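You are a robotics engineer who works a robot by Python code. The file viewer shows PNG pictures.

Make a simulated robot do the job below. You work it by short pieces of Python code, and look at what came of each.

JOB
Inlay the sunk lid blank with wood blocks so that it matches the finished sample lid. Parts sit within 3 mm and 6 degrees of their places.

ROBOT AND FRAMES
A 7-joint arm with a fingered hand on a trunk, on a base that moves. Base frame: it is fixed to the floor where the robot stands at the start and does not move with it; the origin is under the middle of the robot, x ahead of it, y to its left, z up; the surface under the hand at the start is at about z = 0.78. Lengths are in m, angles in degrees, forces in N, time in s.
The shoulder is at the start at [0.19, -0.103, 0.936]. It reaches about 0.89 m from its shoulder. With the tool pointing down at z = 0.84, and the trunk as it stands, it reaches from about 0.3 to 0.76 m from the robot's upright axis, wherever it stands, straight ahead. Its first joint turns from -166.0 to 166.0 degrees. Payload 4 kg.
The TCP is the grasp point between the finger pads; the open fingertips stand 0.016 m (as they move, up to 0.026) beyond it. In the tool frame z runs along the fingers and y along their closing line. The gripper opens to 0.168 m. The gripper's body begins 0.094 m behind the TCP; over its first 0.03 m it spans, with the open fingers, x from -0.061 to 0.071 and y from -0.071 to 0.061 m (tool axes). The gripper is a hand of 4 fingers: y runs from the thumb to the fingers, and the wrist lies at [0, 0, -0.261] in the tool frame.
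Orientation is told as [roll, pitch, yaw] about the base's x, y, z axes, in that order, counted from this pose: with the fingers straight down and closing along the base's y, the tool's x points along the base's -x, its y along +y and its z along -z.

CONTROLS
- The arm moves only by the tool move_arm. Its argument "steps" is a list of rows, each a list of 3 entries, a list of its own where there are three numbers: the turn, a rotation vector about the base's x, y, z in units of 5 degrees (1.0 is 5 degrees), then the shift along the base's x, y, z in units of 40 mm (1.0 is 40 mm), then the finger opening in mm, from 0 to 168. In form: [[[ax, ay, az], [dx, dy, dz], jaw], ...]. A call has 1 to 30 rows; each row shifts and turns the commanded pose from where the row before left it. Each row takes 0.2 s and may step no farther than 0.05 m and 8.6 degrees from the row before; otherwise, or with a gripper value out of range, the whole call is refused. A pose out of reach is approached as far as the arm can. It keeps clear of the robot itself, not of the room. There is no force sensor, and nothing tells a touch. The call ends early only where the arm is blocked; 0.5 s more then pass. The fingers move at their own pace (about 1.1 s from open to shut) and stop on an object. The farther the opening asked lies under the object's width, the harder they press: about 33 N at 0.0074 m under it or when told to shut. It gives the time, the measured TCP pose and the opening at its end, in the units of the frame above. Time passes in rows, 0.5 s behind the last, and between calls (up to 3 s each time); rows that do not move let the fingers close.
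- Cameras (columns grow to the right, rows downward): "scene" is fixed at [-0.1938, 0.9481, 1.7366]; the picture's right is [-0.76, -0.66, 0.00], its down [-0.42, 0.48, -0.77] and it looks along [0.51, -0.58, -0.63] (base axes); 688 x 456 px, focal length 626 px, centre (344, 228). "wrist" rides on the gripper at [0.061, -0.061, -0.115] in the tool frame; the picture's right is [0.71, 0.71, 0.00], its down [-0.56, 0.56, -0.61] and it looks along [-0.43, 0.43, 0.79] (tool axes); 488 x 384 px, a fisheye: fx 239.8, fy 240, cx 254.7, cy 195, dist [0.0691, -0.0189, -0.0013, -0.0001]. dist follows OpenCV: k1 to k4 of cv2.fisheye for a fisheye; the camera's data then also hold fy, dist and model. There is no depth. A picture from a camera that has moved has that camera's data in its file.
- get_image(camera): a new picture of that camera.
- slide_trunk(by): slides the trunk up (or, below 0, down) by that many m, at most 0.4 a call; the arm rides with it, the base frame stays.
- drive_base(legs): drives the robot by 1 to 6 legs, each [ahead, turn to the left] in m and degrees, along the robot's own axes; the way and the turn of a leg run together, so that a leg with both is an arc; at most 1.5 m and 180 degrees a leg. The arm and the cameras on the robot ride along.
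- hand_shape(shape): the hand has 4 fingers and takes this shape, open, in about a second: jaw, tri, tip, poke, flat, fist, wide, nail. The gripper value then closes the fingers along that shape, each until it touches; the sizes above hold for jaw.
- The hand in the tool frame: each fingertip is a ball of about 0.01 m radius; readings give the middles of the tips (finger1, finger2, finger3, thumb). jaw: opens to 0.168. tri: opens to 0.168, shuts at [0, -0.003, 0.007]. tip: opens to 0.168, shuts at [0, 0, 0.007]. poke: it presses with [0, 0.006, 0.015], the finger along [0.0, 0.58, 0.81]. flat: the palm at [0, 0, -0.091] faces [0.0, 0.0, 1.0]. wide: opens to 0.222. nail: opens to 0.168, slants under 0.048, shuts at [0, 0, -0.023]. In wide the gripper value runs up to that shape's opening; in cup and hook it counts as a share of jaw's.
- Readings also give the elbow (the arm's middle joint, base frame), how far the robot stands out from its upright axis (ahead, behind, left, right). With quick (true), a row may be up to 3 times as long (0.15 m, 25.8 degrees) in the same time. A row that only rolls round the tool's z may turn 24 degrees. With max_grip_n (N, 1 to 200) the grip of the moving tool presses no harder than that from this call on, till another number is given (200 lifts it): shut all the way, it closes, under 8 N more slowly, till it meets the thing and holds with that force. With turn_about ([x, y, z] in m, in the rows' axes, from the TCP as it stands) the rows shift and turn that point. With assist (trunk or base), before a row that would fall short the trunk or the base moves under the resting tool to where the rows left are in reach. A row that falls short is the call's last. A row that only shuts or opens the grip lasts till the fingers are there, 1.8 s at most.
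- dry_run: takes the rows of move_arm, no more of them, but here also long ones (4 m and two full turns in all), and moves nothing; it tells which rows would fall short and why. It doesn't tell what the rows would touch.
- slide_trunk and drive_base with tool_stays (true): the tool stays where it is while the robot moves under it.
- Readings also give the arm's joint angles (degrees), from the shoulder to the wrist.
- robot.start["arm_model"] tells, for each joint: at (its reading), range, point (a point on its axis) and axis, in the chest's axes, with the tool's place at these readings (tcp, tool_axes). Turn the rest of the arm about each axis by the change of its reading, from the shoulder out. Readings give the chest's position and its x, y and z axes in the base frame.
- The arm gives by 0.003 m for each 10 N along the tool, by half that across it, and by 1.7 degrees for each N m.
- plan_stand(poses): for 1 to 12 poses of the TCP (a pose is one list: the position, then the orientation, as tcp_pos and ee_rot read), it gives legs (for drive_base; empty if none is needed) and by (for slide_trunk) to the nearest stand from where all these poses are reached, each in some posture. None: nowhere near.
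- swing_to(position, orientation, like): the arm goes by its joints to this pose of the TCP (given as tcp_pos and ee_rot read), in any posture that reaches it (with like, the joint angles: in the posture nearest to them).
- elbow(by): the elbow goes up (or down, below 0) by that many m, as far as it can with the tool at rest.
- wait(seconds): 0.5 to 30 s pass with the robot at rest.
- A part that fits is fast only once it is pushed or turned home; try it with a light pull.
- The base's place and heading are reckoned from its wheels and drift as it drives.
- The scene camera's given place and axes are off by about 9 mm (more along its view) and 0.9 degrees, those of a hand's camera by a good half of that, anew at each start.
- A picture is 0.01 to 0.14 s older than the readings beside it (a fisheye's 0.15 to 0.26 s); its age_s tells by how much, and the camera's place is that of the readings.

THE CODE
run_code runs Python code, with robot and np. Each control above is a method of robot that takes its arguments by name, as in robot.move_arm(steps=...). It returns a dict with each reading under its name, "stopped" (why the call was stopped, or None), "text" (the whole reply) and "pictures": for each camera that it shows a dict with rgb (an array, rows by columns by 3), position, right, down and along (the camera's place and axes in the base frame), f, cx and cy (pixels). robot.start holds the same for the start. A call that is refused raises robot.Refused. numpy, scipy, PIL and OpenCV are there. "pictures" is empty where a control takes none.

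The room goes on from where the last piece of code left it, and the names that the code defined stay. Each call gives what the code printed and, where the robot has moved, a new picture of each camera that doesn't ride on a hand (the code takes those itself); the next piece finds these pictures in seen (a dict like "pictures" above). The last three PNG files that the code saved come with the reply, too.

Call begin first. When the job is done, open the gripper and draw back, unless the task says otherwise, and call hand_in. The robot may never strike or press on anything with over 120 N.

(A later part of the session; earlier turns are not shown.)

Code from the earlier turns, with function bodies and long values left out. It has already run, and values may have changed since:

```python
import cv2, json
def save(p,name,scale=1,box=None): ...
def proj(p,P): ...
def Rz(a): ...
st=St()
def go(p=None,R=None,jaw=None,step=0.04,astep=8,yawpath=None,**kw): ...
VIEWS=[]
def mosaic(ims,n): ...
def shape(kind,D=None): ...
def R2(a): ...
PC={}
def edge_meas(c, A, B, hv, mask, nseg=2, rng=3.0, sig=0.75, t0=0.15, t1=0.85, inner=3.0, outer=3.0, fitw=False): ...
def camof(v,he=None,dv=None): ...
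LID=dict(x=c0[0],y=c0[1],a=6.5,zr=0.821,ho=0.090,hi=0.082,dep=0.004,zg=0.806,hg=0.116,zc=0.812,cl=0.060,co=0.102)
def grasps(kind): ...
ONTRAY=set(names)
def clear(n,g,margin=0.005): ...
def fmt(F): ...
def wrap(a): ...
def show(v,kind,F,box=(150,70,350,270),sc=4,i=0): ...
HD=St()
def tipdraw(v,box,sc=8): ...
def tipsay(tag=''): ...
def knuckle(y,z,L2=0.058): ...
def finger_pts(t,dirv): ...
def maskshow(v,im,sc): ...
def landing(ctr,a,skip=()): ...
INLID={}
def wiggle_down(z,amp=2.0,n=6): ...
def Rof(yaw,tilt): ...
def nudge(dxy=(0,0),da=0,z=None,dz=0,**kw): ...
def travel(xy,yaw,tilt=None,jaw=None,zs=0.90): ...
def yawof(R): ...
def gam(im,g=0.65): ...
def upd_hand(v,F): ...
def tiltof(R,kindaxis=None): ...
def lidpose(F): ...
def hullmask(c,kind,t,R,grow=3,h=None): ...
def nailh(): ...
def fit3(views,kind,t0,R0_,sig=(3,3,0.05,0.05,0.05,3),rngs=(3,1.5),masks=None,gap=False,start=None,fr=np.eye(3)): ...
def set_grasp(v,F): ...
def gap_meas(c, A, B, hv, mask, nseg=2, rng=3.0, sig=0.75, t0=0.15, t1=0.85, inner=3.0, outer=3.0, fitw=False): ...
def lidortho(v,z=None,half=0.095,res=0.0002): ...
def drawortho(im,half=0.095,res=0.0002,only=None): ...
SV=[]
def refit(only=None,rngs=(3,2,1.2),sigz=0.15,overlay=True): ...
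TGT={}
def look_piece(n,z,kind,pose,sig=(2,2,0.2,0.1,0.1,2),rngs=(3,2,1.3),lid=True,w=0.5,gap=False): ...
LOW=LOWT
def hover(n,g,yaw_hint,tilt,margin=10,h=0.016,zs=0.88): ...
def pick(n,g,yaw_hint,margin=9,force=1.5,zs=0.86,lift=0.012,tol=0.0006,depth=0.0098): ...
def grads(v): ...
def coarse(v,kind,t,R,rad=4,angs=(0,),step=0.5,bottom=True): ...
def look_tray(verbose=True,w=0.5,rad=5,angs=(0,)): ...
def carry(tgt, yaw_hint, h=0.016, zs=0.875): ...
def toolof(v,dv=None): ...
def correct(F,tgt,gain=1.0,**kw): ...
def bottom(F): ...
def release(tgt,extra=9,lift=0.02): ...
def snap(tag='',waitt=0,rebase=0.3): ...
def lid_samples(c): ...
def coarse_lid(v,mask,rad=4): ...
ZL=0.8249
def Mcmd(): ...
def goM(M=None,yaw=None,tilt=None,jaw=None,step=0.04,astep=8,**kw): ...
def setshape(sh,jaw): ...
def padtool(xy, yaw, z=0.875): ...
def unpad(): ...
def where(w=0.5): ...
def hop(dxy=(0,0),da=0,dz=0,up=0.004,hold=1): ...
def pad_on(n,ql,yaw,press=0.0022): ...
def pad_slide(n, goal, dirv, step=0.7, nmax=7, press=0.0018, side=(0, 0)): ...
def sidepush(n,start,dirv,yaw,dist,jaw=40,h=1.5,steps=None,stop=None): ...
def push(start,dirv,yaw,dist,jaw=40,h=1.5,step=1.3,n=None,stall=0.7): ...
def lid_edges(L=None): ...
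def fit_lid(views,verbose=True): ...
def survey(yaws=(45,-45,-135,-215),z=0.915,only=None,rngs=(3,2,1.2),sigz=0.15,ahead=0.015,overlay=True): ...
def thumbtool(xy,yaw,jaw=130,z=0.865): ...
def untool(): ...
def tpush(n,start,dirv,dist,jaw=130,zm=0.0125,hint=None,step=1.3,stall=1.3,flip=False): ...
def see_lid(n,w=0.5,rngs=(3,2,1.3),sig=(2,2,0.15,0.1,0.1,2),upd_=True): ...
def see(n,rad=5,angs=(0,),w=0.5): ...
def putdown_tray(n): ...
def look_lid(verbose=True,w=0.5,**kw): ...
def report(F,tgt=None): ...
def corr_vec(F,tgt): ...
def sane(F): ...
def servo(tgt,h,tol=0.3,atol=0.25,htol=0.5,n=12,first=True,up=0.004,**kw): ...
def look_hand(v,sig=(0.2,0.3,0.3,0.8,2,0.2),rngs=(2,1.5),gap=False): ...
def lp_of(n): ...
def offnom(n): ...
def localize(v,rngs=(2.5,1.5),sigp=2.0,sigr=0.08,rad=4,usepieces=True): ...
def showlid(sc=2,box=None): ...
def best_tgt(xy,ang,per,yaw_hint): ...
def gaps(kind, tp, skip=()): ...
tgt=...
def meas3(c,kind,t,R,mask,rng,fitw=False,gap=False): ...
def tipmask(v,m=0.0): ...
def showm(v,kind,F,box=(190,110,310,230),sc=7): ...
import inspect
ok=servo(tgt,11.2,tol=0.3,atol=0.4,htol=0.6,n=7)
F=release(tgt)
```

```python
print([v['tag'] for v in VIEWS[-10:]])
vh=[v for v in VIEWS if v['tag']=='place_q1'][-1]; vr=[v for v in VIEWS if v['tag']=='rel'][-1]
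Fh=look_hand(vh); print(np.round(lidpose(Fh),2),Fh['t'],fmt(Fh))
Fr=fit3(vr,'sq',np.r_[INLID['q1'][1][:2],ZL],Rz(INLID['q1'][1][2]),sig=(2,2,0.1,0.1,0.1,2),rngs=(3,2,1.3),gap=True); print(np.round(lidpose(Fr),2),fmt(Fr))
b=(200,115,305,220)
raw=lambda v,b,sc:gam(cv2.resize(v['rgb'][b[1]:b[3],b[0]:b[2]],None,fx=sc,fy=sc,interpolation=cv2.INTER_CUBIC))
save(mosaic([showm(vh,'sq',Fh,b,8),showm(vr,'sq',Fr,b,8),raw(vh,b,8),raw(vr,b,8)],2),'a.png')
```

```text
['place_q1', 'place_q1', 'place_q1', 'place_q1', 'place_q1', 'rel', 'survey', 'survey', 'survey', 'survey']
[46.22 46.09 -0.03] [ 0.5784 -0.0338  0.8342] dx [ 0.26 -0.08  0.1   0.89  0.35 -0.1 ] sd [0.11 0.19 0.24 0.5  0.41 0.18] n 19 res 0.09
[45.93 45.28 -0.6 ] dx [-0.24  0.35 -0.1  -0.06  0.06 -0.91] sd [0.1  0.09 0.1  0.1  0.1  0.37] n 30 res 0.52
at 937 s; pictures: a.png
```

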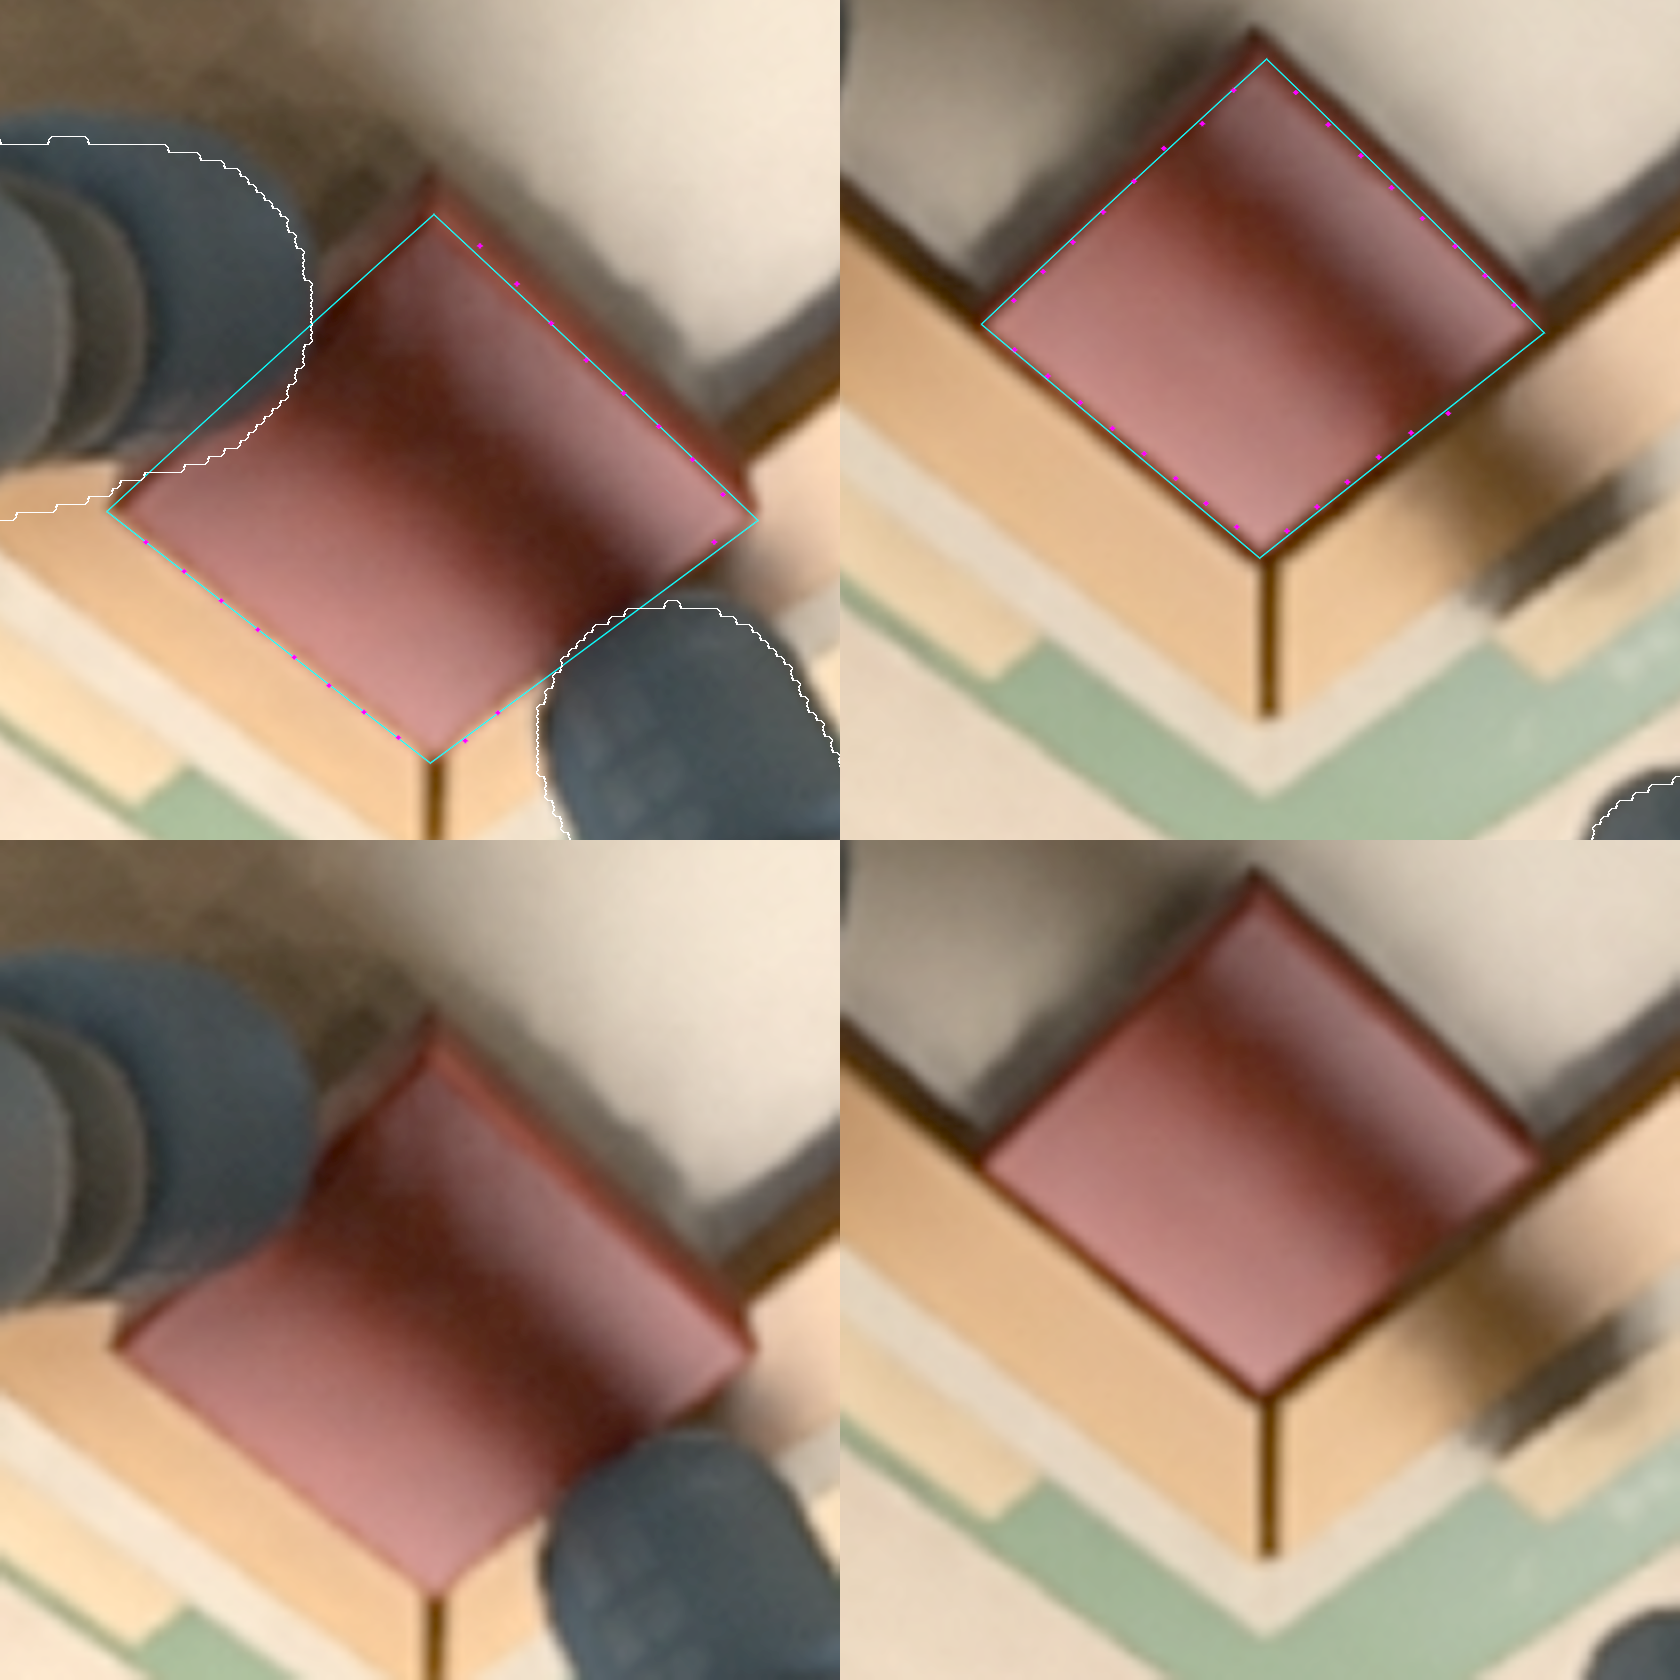

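```python
print(np.round(HD.t0*1000,2),np.round(HD.t*1000,2),np.round(np.array(vh['tips'])*1000,1), st.m, st.mz, LOW)
for v in VIEWS[-30:]:
    t=np.array(v['tips'])*1000; print(v['tag'],np.round(t[1],1),np.round(t[3],1),'mid',np.round((t[1]+t[3])/2,2),round(v['w']*1000,1))
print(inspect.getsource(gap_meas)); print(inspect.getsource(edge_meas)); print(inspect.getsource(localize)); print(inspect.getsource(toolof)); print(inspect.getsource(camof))
```

```text
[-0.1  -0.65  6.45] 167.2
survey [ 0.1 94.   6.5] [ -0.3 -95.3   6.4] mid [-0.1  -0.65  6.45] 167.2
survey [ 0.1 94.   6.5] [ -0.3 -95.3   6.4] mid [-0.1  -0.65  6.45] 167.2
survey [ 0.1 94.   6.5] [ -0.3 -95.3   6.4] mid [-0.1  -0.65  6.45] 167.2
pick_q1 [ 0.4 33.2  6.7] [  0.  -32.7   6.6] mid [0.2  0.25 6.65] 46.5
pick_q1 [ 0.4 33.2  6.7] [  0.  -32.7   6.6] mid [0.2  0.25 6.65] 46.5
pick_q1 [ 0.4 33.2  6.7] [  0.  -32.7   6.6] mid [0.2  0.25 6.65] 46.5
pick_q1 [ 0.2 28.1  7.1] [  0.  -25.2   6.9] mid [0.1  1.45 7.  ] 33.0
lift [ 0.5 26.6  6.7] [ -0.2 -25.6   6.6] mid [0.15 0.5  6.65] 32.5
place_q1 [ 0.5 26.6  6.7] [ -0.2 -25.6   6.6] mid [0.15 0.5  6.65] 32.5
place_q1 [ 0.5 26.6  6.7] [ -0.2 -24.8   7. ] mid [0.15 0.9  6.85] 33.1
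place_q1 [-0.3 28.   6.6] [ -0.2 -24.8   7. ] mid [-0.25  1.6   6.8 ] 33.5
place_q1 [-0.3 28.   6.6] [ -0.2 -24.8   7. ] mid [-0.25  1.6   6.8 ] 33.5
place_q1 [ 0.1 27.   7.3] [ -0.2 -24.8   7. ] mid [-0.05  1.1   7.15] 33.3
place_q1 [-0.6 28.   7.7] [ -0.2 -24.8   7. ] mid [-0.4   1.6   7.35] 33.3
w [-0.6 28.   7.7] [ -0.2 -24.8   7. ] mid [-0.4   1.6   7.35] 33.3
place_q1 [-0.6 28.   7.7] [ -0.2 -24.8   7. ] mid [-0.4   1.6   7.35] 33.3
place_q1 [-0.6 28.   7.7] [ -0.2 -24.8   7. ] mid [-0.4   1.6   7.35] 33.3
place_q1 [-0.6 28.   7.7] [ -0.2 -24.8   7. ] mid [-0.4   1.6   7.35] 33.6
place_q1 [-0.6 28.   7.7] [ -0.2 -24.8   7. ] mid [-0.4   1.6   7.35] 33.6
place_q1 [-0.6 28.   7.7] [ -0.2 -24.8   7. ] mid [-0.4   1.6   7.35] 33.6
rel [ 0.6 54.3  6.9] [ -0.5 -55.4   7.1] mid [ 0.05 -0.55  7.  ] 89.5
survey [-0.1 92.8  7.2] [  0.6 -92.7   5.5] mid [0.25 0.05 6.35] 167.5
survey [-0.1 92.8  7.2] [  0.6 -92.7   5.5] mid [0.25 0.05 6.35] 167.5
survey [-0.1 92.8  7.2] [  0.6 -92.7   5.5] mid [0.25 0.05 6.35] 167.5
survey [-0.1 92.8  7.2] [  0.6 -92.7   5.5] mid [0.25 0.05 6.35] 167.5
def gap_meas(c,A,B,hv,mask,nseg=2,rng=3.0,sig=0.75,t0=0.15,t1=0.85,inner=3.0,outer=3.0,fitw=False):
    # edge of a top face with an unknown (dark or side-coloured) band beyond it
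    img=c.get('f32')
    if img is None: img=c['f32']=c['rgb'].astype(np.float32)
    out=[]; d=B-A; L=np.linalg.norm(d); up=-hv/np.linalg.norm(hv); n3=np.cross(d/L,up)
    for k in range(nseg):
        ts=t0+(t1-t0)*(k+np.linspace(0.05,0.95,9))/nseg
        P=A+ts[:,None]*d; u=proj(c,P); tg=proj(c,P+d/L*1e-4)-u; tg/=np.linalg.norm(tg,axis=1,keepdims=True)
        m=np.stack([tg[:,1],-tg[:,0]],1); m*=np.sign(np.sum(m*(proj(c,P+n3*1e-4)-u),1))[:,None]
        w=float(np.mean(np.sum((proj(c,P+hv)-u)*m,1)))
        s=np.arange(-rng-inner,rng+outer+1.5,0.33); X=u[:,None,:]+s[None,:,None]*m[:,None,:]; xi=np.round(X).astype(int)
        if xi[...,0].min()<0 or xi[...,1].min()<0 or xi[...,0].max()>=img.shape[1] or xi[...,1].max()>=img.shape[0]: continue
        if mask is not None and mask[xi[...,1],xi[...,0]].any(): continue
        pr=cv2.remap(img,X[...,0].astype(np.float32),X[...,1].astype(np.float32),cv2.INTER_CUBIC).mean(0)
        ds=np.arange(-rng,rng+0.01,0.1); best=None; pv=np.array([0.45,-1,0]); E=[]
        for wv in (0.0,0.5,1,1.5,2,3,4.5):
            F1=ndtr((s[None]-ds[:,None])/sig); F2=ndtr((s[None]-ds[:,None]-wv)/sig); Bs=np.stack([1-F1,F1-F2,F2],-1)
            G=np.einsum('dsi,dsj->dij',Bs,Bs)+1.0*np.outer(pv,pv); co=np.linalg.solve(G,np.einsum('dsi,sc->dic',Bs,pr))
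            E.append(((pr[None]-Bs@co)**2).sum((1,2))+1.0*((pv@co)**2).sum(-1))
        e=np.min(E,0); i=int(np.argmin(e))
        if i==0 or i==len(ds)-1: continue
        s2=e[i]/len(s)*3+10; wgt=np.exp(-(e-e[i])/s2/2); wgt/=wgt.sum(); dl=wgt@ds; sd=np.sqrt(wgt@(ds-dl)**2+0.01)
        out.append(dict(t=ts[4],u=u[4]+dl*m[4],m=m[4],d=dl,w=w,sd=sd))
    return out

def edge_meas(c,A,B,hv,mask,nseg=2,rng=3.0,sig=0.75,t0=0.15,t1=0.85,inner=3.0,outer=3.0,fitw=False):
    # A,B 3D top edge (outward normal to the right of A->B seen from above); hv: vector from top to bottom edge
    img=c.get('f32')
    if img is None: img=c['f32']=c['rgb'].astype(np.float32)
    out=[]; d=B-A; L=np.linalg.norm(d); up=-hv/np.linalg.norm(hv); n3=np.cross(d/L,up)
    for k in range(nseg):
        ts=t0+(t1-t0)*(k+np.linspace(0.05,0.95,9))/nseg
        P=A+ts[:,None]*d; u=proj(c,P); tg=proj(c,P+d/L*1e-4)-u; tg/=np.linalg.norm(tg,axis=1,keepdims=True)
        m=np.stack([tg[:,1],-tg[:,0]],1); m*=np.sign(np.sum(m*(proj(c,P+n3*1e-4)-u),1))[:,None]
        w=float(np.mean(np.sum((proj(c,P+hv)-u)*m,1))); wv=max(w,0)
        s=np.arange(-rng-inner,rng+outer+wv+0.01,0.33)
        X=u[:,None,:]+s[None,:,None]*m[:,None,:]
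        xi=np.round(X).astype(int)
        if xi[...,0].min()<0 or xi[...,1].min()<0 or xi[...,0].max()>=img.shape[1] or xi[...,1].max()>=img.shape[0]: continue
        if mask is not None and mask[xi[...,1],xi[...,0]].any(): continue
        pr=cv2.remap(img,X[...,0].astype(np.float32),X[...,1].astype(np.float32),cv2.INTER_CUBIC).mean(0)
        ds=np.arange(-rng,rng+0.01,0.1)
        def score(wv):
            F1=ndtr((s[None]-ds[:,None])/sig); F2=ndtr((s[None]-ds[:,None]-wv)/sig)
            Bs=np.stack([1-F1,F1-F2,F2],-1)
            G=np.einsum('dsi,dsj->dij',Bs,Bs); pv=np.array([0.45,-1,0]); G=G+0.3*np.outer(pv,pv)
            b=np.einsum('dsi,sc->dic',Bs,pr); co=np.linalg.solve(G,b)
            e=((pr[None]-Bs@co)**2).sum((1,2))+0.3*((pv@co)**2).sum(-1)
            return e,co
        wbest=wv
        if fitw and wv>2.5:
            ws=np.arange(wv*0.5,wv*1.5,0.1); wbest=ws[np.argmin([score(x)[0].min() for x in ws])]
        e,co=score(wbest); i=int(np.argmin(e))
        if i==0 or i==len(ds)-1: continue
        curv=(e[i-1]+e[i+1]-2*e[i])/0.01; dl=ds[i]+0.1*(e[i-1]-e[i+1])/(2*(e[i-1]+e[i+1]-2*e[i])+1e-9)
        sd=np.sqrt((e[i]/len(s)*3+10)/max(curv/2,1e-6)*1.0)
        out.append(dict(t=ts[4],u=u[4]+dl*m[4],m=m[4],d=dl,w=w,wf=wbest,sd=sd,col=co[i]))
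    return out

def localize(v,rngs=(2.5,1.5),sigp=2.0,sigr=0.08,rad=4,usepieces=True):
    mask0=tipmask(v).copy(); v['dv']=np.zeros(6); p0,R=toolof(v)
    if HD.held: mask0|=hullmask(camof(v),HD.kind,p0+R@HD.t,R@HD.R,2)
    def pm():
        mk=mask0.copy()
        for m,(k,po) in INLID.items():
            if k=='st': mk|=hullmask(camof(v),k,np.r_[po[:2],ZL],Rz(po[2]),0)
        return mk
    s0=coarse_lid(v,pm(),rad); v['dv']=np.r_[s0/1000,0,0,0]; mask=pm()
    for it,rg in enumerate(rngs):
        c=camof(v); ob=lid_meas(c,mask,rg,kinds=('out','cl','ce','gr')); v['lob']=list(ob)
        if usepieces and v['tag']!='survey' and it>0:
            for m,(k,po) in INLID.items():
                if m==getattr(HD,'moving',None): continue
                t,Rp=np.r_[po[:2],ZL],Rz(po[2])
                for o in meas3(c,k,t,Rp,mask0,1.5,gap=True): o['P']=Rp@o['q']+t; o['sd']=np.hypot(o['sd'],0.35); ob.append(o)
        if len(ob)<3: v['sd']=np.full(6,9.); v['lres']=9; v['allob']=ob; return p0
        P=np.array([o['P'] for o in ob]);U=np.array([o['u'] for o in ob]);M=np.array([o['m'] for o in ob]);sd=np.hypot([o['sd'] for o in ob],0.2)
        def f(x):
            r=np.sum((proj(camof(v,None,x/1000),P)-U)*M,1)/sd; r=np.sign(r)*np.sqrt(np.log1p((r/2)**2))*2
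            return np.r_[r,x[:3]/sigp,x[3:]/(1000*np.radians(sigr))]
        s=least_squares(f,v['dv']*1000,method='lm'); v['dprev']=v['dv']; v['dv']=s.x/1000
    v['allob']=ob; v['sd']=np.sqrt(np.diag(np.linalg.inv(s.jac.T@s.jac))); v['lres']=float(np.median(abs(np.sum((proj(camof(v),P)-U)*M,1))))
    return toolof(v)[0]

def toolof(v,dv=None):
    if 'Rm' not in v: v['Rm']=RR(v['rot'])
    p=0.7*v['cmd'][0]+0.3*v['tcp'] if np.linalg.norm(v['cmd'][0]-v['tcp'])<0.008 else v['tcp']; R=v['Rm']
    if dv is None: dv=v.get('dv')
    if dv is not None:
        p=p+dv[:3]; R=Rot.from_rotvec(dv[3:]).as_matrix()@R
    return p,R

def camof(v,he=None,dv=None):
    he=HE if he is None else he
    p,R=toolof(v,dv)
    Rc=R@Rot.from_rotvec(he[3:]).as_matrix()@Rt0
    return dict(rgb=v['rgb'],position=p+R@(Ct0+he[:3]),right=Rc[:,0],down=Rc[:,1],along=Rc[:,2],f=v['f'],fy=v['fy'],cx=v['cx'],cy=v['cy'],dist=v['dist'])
at 937 s; pictures: none, as the robot has not moved
```

```python
print(st.yaw)
push((22,21.6),(1,1),-128.3,11.5,jaw=6,h=0.8)
v=snap('x',0.3); save(gam(cv2.resize(v['rgb'],None,fx=2,fy=2)),'a.png')
go(jaw=90); F=see_lid('q1')
```

```text
-208.32781329192574
push (cmd,act,h,rot) [(7.6, 7.3, 1.8, [-0.1, -0.1]), (8.9, 8.2, 1.8, [-0.1, -0.1]), (10.2, 9.0, 1.8, [-0.1, -0.1]), (11.5, 10.3, 2.0, [-0.1, -0.2])]
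Traceback (most recent call last):
  File "code89", line 3, in <module>
    v=snap('x',0.3); save(gam(cv2.resize(v['rgb'],None,fx=2,fy=2)),'a.png')
  File "code57", line 4, in snap
    if waitt: upd(robot.wait(seconds=waitt))
                  ~~~~~~~~~~^^^^^^^^^^^^^^^
Refused: 0.3 is not a number from 0.5 to 30
at 948 s; pictures: scene
```

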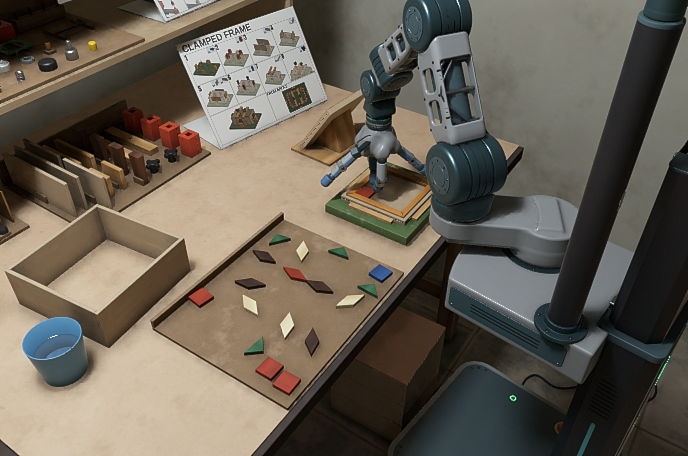

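```python
go(jaw=90); F=see_lid('q1'); save(showlid(),'a.png')
```

```text
q1 [46.87 46.03 -0.5 ] sd [0.08 0.08 0.29] n 32 | M [28.3 27.6] z 20.3 loc 49 [  -0.1   -0.2 -128.3]
at 950 s; pictures: scene, a.png
```

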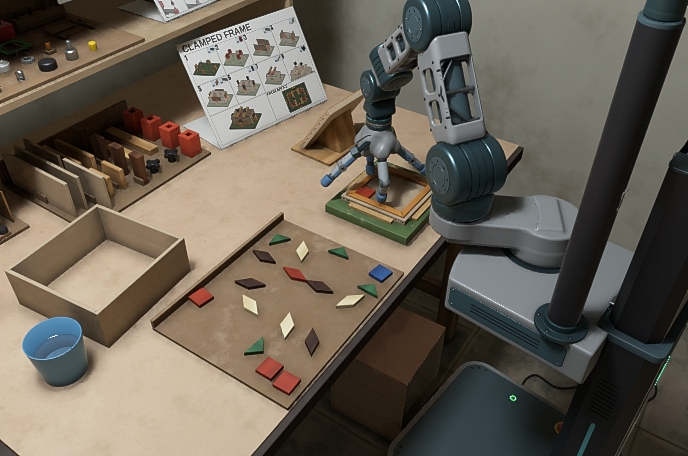

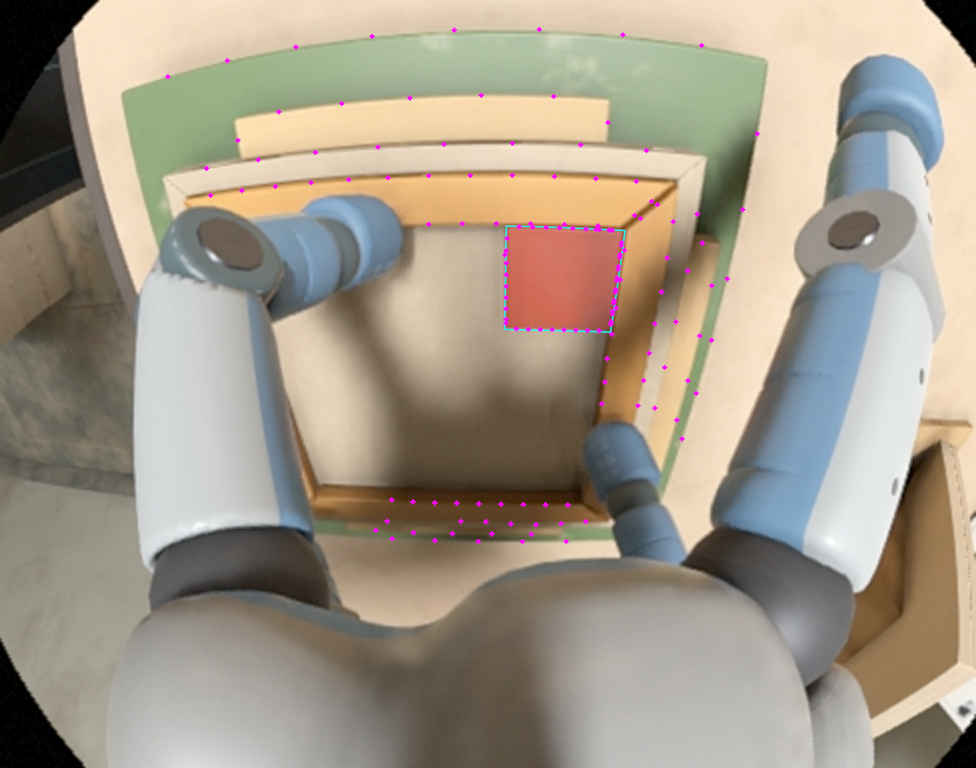

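```python
push((24.5,25.2),(1,1),-128.3,9.0,jaw=6,h=0.5,stall=1.2)
go(jaw=90); F=see_lid('q1'); save(showlid(),'a.png'); print(gaps('sq',lp_of('q1'),skip=('q1',)))
```

```text
push (cmd,act,h,rot) [(5.1, 4.7, 1.1, [-0.1, -0.1]), (6.4, 5.9, 1.7, [-0.1, -0.1]), (7.7, 6.8, 2.0, [-0.1, -0.2]), (9.0, 7.2, 2.0, [-0.1, -0.2])]
q1 [46.74 46.17 -0.31] sd [0.08 0.09 0.3 ] n 32 | M [29.7 29.4] z 19.6 loc 49 [   0.    -0.2 -128.3]
{'s1': 0.99, 's2': 0.58}
at 962 s; pictures: scene, a.png
```

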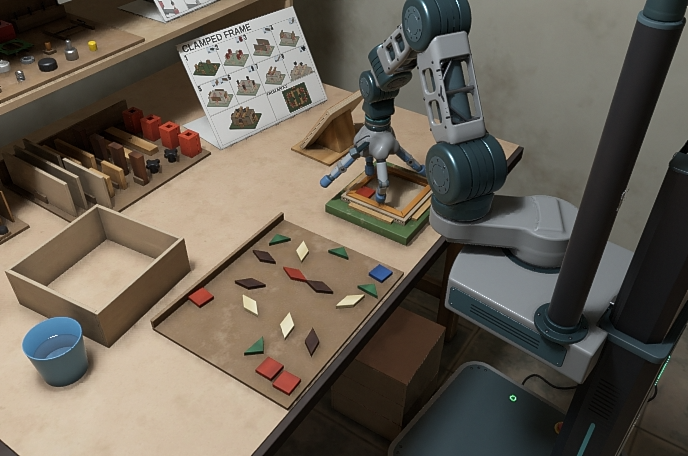

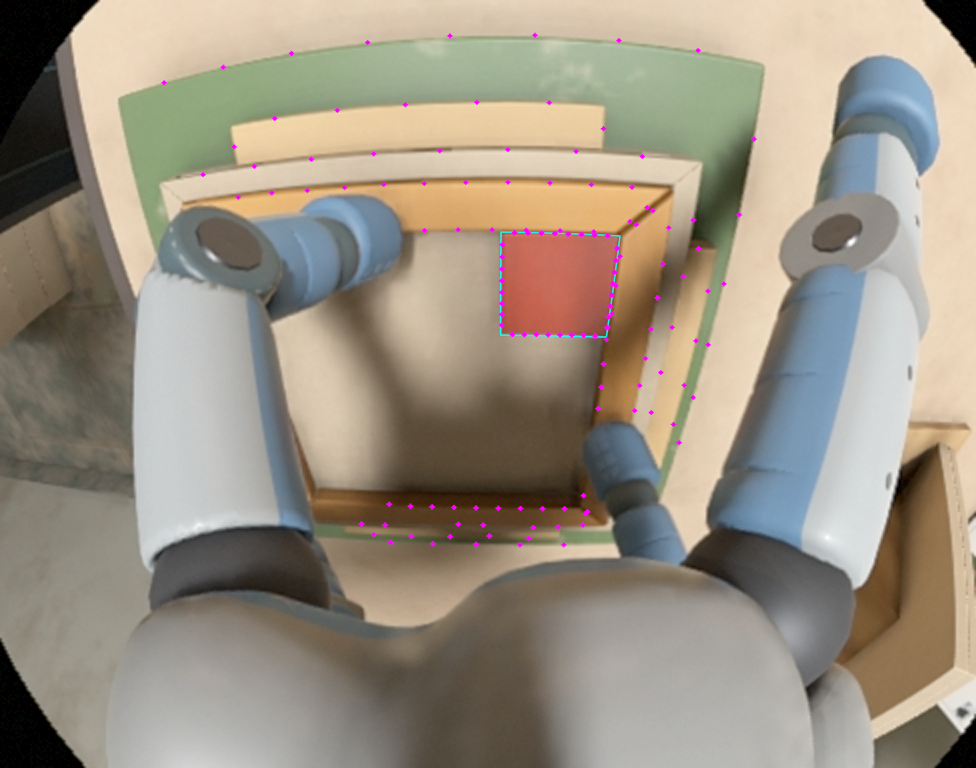

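```python
survey(sigz=0.3); print(gaps('sq',lp_of('q1'),skip=('q1',)))
```

```text
lid offset [ 0.49  0.61 -0.06] sd [0.06 0.06 0.04] n 268
s4 [  0.22 -72.93   0.04] dz -0.39 sd [0.16 0.04 0.05] n 109 res 0.22 off [ 0.22 -0.06  0.04  0.23]
s1 [  -0.61   73.34 -179.9 ] dz 0.28 sd [0.13 0.04 0.05] n 112 res 0.15 off [-0.61  0.47  0.1   0.77]
s2 [73.34  0.47 89.95] dz -0.07 sd [0.04 0.14 0.05] n 112 res 0.16 off [ 0.47  0.47 -0.05  0.66]
s3 [-72.93  -0.08 -89.95] dz -0.56 sd [0.04 0.16 0.05] n 109 res 0.25 off [-0.06 -0.08  0.05  0.1 ]
q1 [47.13 46.77 -0.13] dz -0.71 sd [0.05 0.06 0.23] n 123 res 0.56 off [ 1.26  0.9  -0.13  1.55]
{'s1': 0.57, 's2': 0.21}
at 976 s; pictures: scene, s.png
```

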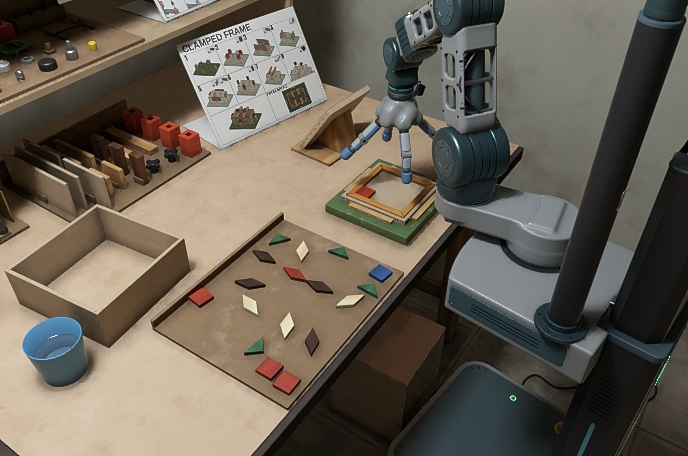

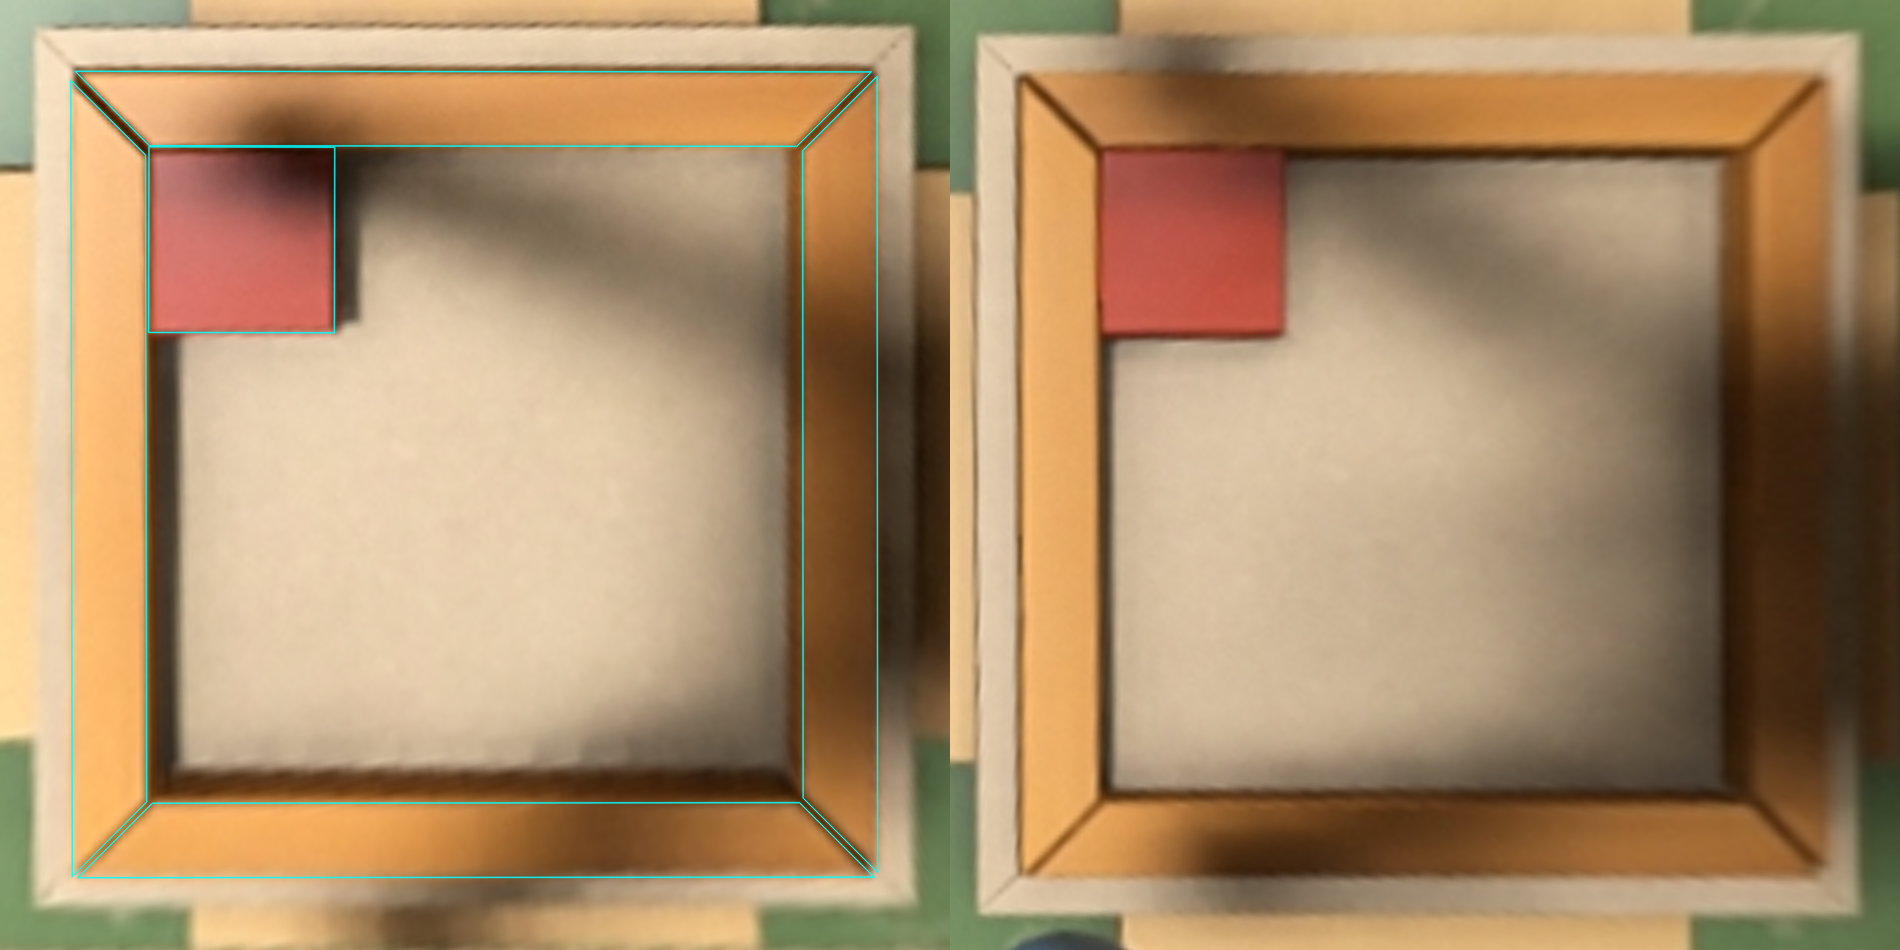

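```python
def edge_res(n,views,gap=True):
    k,po=INLID[n]; t,R=np.r_[po[:2],ZL],Rz(po[2])
    for v in views:
        c=camof(v); ob=meas3(c,k,t,R,tipmask(v),2.0,gap=gap); s=''
        for e in range(len(shape(k))):
            o=[x for x in ob if x['e']==e]
            if o: 
                pxmm=np.linalg.norm(proj(c,(R@o[0]['q']+t)[None]+[[0.001,0,0]])-proj(c,(R@o[0]['q']+t)[None]))
                s+=' e%d: d %.2f (sd %.2f) w %.1f |'%(e,np.median([x['d'] for x in o]),np.std([x['d'] for x in o]),np.median([x['w'] for x in o]))
        print(round(v['rot'][2]),s,'px/mm %.2f'%pxmm)
edge_res('q1',SV); print(); edge_res('q1',SV,False); print(shape('sq'),INLID['q1'])
```

```text
152  e0: d -0.70 (sd 0.28) w 0.6 | e1: d -1.58 (sd 0.38) w 1.6 | e2: d -0.86 (sd 0.06) w -2.3 | e3: d -0.26 (sd 0.12) w -3.1 | px/mm 1.06
-128  e0: d -0.32 (sd 0.07) w -3.1 | e1: d -1.09 (sd 0.10) w -2.9 | e2: d -0.55 (sd 0.18) w 1.6 | e3: d -0.27 (sd 0.11) w 1.3 | px/mm 1.18
-38  e0: d -0.62 (sd 0.10) w 1.1 | e1: d -0.82 (sd 0.26) w -4.9 | e2: d -0.65 (sd 0.12) w -2.4 | e3: d 0.26 (sd 0.06) w 4.5 | px/mm 0.85
52  e0: d -0.48 (sd 0.03) w 4.5 | e1: d -1.07 (sd 0.03) w -2.4 | e2: d -0.47 (sd 0.01) w -4.9 | e3: d -0.50 (sd 0.09) w 1.1 | px/mm 0.91

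152  e0: d -0.67 (sd 0.11) w 0.6 | e1: d -1.41 (sd 0.11) w 1.6 | e2: d 1.49 (sd 0.06) w -2.3 | e3: d 0.54 (sd 0.27) w -3.1 | px/mm 1.06
-128  e0: d 0.47 (sd 0.37) w -3.1 | e1: d 0.99 (sd 0.17) w -2.9 | e2: d -0.87 (sd 0.06) w 1.6 | e3: d 0.16 (sd 0.06) w 1.3 | px/mm 1.18
-38  e0: d -0.35 (sd 0.15) w 1.1 | e1: d 0.56 (sd 0.05) w -4.9 | e2: d 1.22 (sd 0.10) w -2.4 | e3: d 0.22 (sd 0.05) w 4.5 | px/mm 0.85
52  e0: d -0.16 (sd 0.03) w 4.5 | e1: d 1.24 (sd 0.08) w -2.4 | e2: d 1.38 (sd 0.03) w -4.9 | e3: d -0.09 (sd 0.12) w 1.1 | px/mm 0.91
[[-0.0186 -0.0186]
 [ 0.0186 -0.0186]
 [ 0.0186  0.0186]
 [-0.0186  0.0186]] ['sq', array([ 0.5792, -0.0329,  6.4861])]
at 976 s; pictures: none, as the robot has not moved
```

```python
for n in ['q3','q4']:
    print(n,np.round(PC[n][1],4))
    for g in grasps('sq')[:2]: print('  ',g[1],clear(n,g))
print(st.yaw, sorted(ONTRAY))
```

```text
q3 [  0.3867   0.4825 -83.9036]
   0 ([(np.float64(25.1), 'q4'), (np.float64(19.6), 'q4')], [[0.51, 0.496], [0.263, 0.469]])
   90 ([(np.float64(7.8), 'tD'), (np.float64(-18.5), 'q4')], [[0.374, 0.606], [0.4, 0.359]])
q4 [  0.3402   0.4844 -81.3043]
   0 ([(np.float64(17.5), 'q3'), (np.float64(26.4), 'q3')], [[0.463, 0.503], [0.218, 0.466]])
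   90 ([(np.float64(-17.0), 'q3'), (np.float64(50.9), 'q3')], [[0.322, 0.607], [0.359, 0.362]])
51.67218670807427 ['c1', 'c2', 'c3', 'c4', 'd1', 'd2', 'd3', 'd4', 'q2', 'q3', 'q4', 'tA', 'tB', 'tC', 'tD', 'xb', 'xr']
at 976 s; pictures: none, as the robot has not moved
```

```python
goM(Mcmd(),jaw=46)
ok=pick('q3',grasps('sq')[2],6,margin=9,zs=0.88)
```

```text
tray dx [-1.07 -0.65  0.78  0.01 -0.01  0.17] sd [0.17 0.2  0.36 0.05 0.05 0.33] n 26 res 0.26 | err [-0.88 -0.82] 0.17 depth -6.50 cmd -7.16
tray dx [ 0.61 -0.19  0.62  0.   -0.01  0.18] sd [0.16 0.18 0.3  0.05 0.05 0.27] n 27 res 0.25 | err [-0.04  0.21] 0.35 depth 7.05 cmd 6.46
tray dx [-0.05  1.89 -0.01 -0.   -0.   -0.34] sd [0.18 0.26 0.34 0.05 0.05 0.3 ] n 19 res 0.08 | err [-0.36  1.46] -0.37 depth 9.62 cmd 9.70
closed w 34.8 f2 [ 0.1 27.9  7.3] th [  0.1 -24.3   5.9] side [120.9   0.  -10.8] z 0.8053 0.8051
in hand [0.21 1.48 9.49]
lifted dx [-0.13 -0.11 -0.17 -0.3  -1.02  0.04] sd [0.11 0.16 0.23 0.44 0.44 0.17] n 20 res 0.07
lifted w 34.8 f2 [ 0.1 27.9  7.3] th [  0.1 -24.3   5.9] side [120.9   0.  -10.8] z 0.8166 0.8169
OK
at 991 s; pictures: scene, a.png
```

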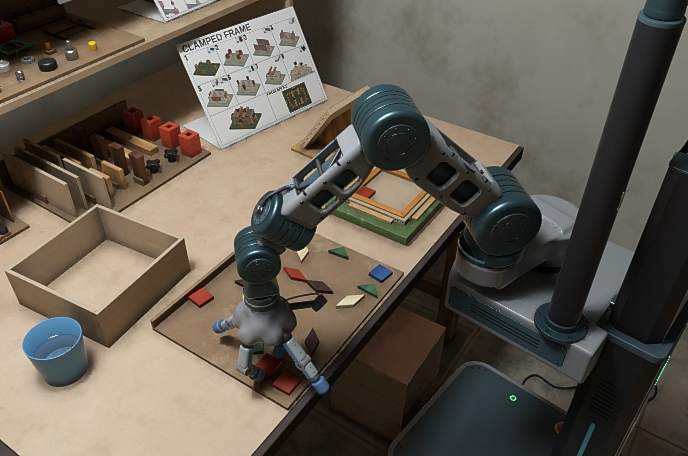

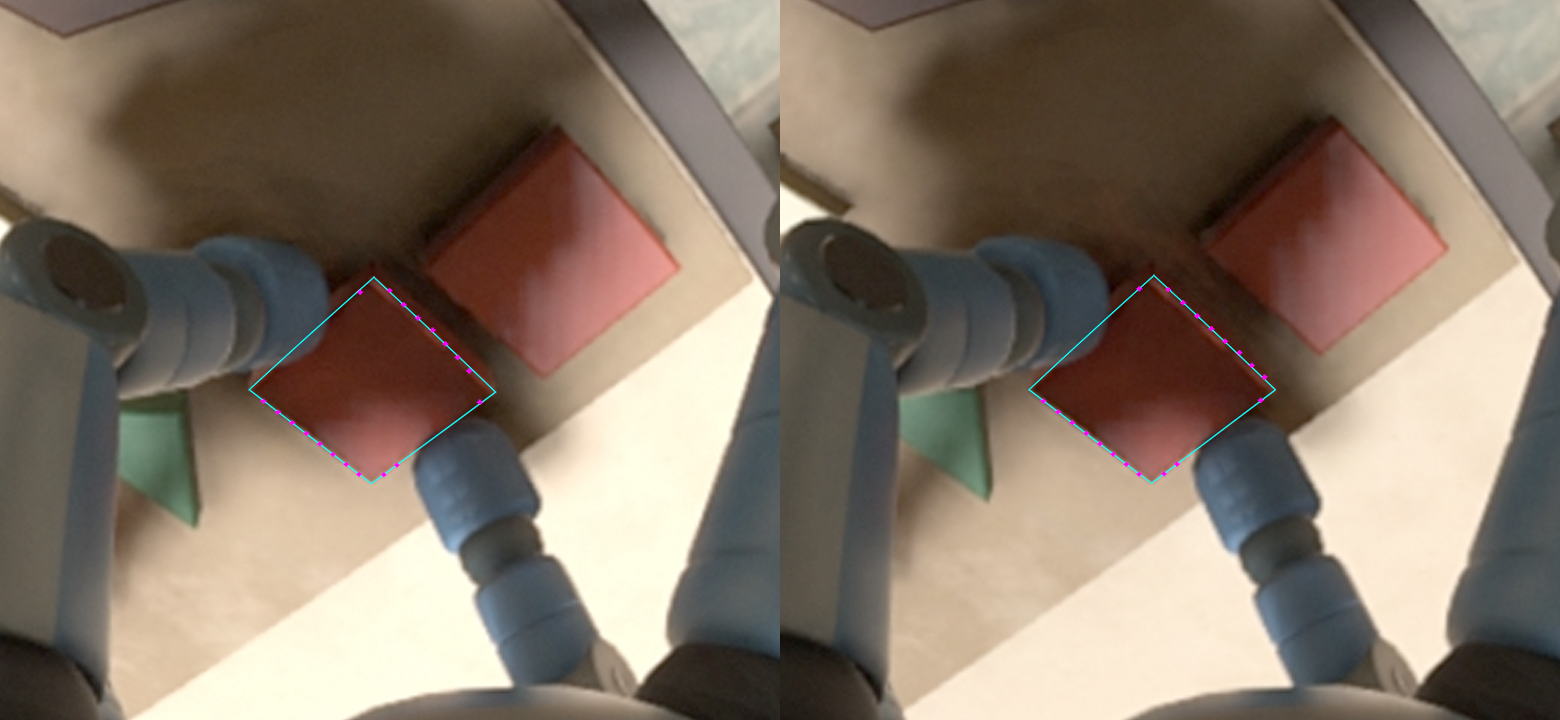

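```python
tgt=best_tgt((-45.7,46.2),0,90,6); print(tgt,gaps('sq',tgt)); carry(tgt,6)
ok=servo(tgt,11.0,tol=0.35,atol=0.4,htol=0.6,n=8); print(ok)
save(np.hstack([showlid()[:,100:868],cv2.resize(showm(HD.v,'sq',HD.F,(200,115,305,220),8),(768,768))]),'a.png')
```

```text
[-45.7  46.2 -90. ] {'s1': 1.01, 's3': 1.25}
yaw 6.985137934923614 [-42.1, 74.1, 18.4, 130.5, 0.3, 31.0, -129.0] 0.0347
  err [ 1.16 -1.04 -0.06] nail 16.9 bot 16.8 tilt [0.8 0.4] | loc n39 r0.21 [ 1.1 -0.6  0.8] | fit [ 0.1 -0.2 -0.1 -0.2 -0.7  0. ] n20 r0.23 w 34.7
  err [-0.49 -0.07 -0.02] nail 11.1 bot 11.0 tilt [1.  0.9] | loc n44 r0.19 [ 0.9 -0.9  0.9] | fit [-0.  -0.2 -0.1 -0.5 -1.2  0.1] n13 r0.18 w 34.7
  err [-0.31  0.12 -0.04] nail 11.0 bot 10.9 tilt [0.8 0.9] | loc n43 r0.19 [ 0.8 -0.7  0.9] | fit [-0.  -0.3 -0.1 -0.4 -1.2  0.1] n15 r0.11 w 34.8
True
at 1001 s; pictures: scene, a.png
```

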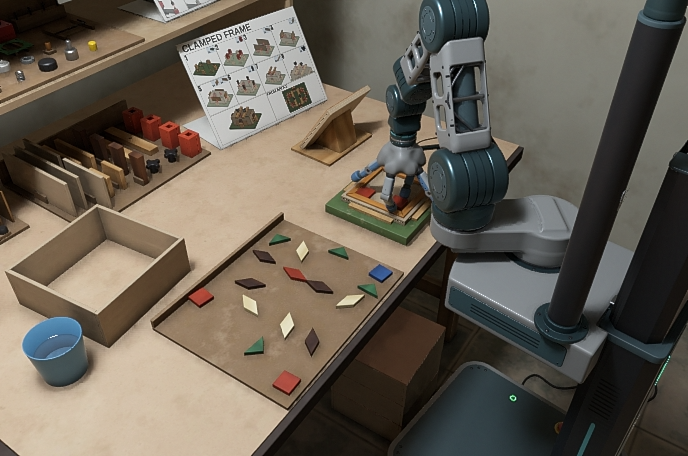

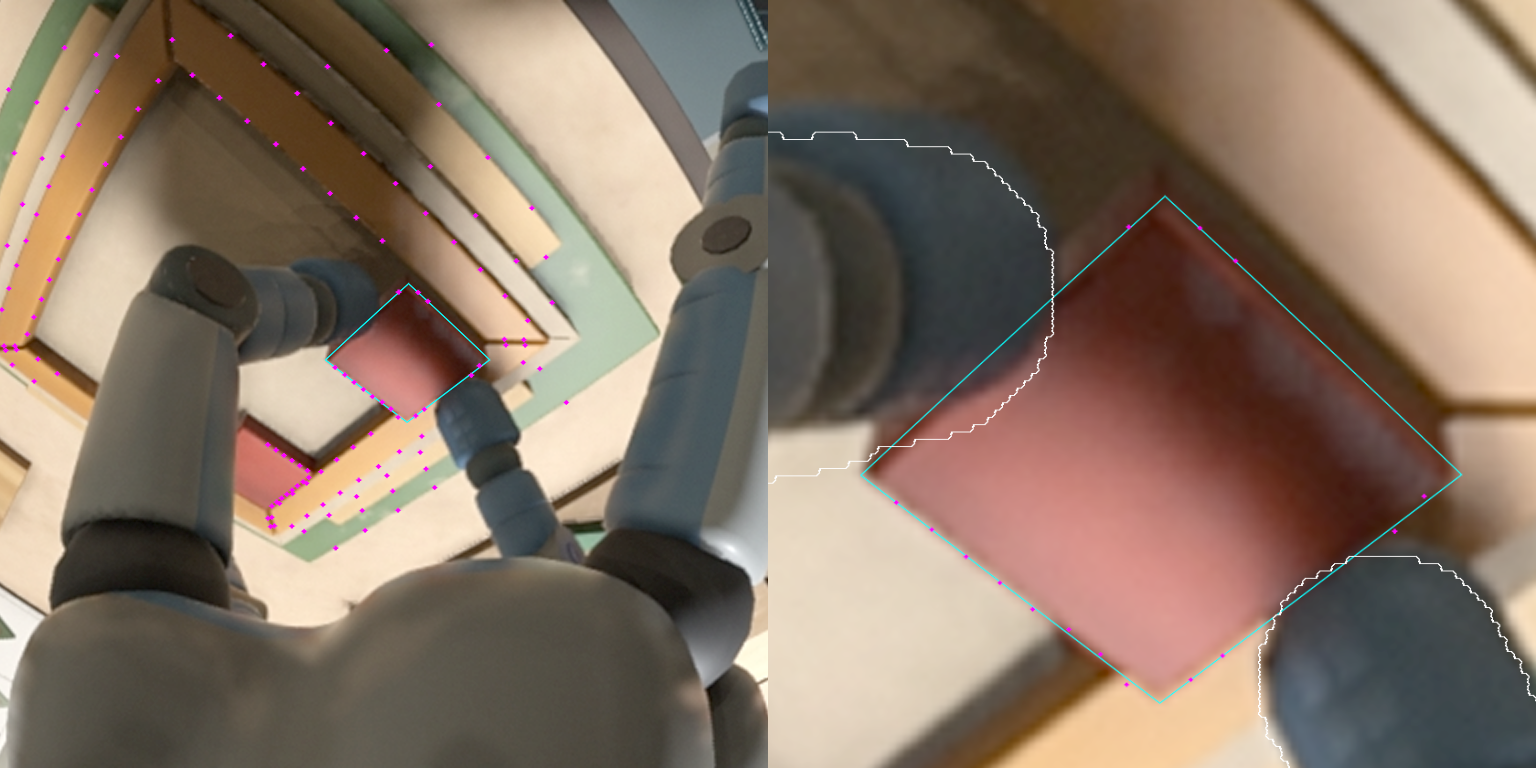

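```python
tgt=np.array([-45.5,45.5,-90.])
ok=servo(tgt,10.8,tol=0.35,atol=0.4,htol=0.6,n=6); print(ok)
LOG=[]
def rel2(tgt,slot):
    held=lidpose(HD.F).copy(); vh=HD.v; Fh=HD.F; t0=HD.t.copy(); yaw=st.yaw
    F=release(tgt); TGT[HD.n]=slot; LOG.append(dict(n=HD.n,held=held,vh=vh,Fh=Fh,t=t0,yaw=yaw,vr=HD.v,land=lidpose(F)))
    return F
def bias(n=None):
    for L in LOG:
        if n and L['n']!=n: continue
        if n: L['land']=lp_of(n)
        d=L['land']-L['held']; dl=R2(LID['a']-L['yaw'])@d[:2]
        print(L['n'],'land-held (lid)',np.round(d[:2],2),round(wrap(d[2]),2),'tool xy',np.round([-dl[0],dl[1]],2),'t',np.round(L['t']*1000,2))
if ok: rel2(tgt,'Q1'); survey(sigz=0.3); bias('q3')
```

```text
err [-0.45  0.86 -0.04] nail 11.0 bot 10.9 tilt [0.9 0.7] | loc n42 r0.18 [ 0.9 -0.7  0.9] | fit [ 0.  -0.2 -0.1 -0.4 -1.   0.1] n15 r0.11 w 34.8
  err [-0.27  0.83 -0.04] nail 11.0 bot 10.9 tilt [0.9 0.7] | loc n44 r0.19 [ 0.6 -0.1  1. ] | fit [ 0.  -0.3 -0.1 -0.4 -1.   0.1] n15 r0.10 w 34.8
  err [ 0.4   0.17 -0.  ] nail 11.0 bot 10.9 tilt [1.  0.5] | loc n42 r0.20 [ 1.2 -0.2  1.2] | fit [ 0.  -0.3 -0.1 -0.5 -0.8  0.1] n19 r0.20 w 34.8
  err [ 0.55  0.31 -0.03] nail 11.0 bot 10.9 tilt [1.  0.5] | loc n42 r0.20 [ 1.4 -0.   1.3] | fit [ 0.  -0.3 -0.1 -0.5 -0.7  0.1] n19 r0.16 w 34.8
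  err [-0.41 -0.09  0.05] nail 10.8 bot 10.6 tilt [1.3 1.2] | loc n44 r0.19 [ 0.8 -0.   1. ] | fit [-0.1 -0.3 -0.2 -0.8 -1.4  0.2] n16 r0.25 w 35.0
  err [-0.28  0.07  0.02] nail 10.9 bot 10.7 tilt [1.1 0.8] | loc n45 r0.20 [0.7 0.1 1. ] | fit [-0.  -0.3 -0.2 -0.6 -1.1  0.1] n14 r0.12 w 35.0
True
placed dx [ 1.36 -1.33 -0.53 -0.24 -0.02 -0.94] sd [0.14 0.13 0.27 0.19 0.2  0.35] n 31 res 0.21 [-44.31  44.03 -90.94]
lid offset [ 0.5   0.54 -0.05] sd [0.06 0.06 0.04] n 269
s4 [  0.61 -72.91   0.  ] dz -0.37 sd [0.16 0.04 0.05] n 111 res 0.23 off [ 0.61 -0.04  0.    0.61]
s1 [  -0.41   73.27 -179.88] dz 0.24 sd [0.14 0.04 0.05] n 112 res 0.16 off [-0.41  0.4   0.12  0.57]
s2 [73.33  0.42 89.94] dz 0.01 sd [0.04 0.14 0.05] n 112 res 0.19 off [ 0.46  0.42 -0.06  0.63]
s3 [-72.91  -0.05 -89.89] dz -0.27 sd [0.04 0.17 0.05] n 110 res 0.28 off [-0.04 -0.05  0.11  0.07]
q1 [47.19 46.44  0.01] dz -0.63 sd [0.05 0.06 0.23] n 120 res 0.46 off [1.32 0.57 0.01 1.44]
q3 [-44.38  43.84 -90.34] dz -0.68 sd [0.05 0.05 0.19] n 122 res 0.31 off [ 1.49 -2.03 -0.34  2.52]
q3 land-held (lid) [ 1.4  -1.73] -0.36 tool xy [-1.38 -1.74] t [0.23 1.17 9.66]
at 1027 s; pictures: scene, a.png, s.png
```

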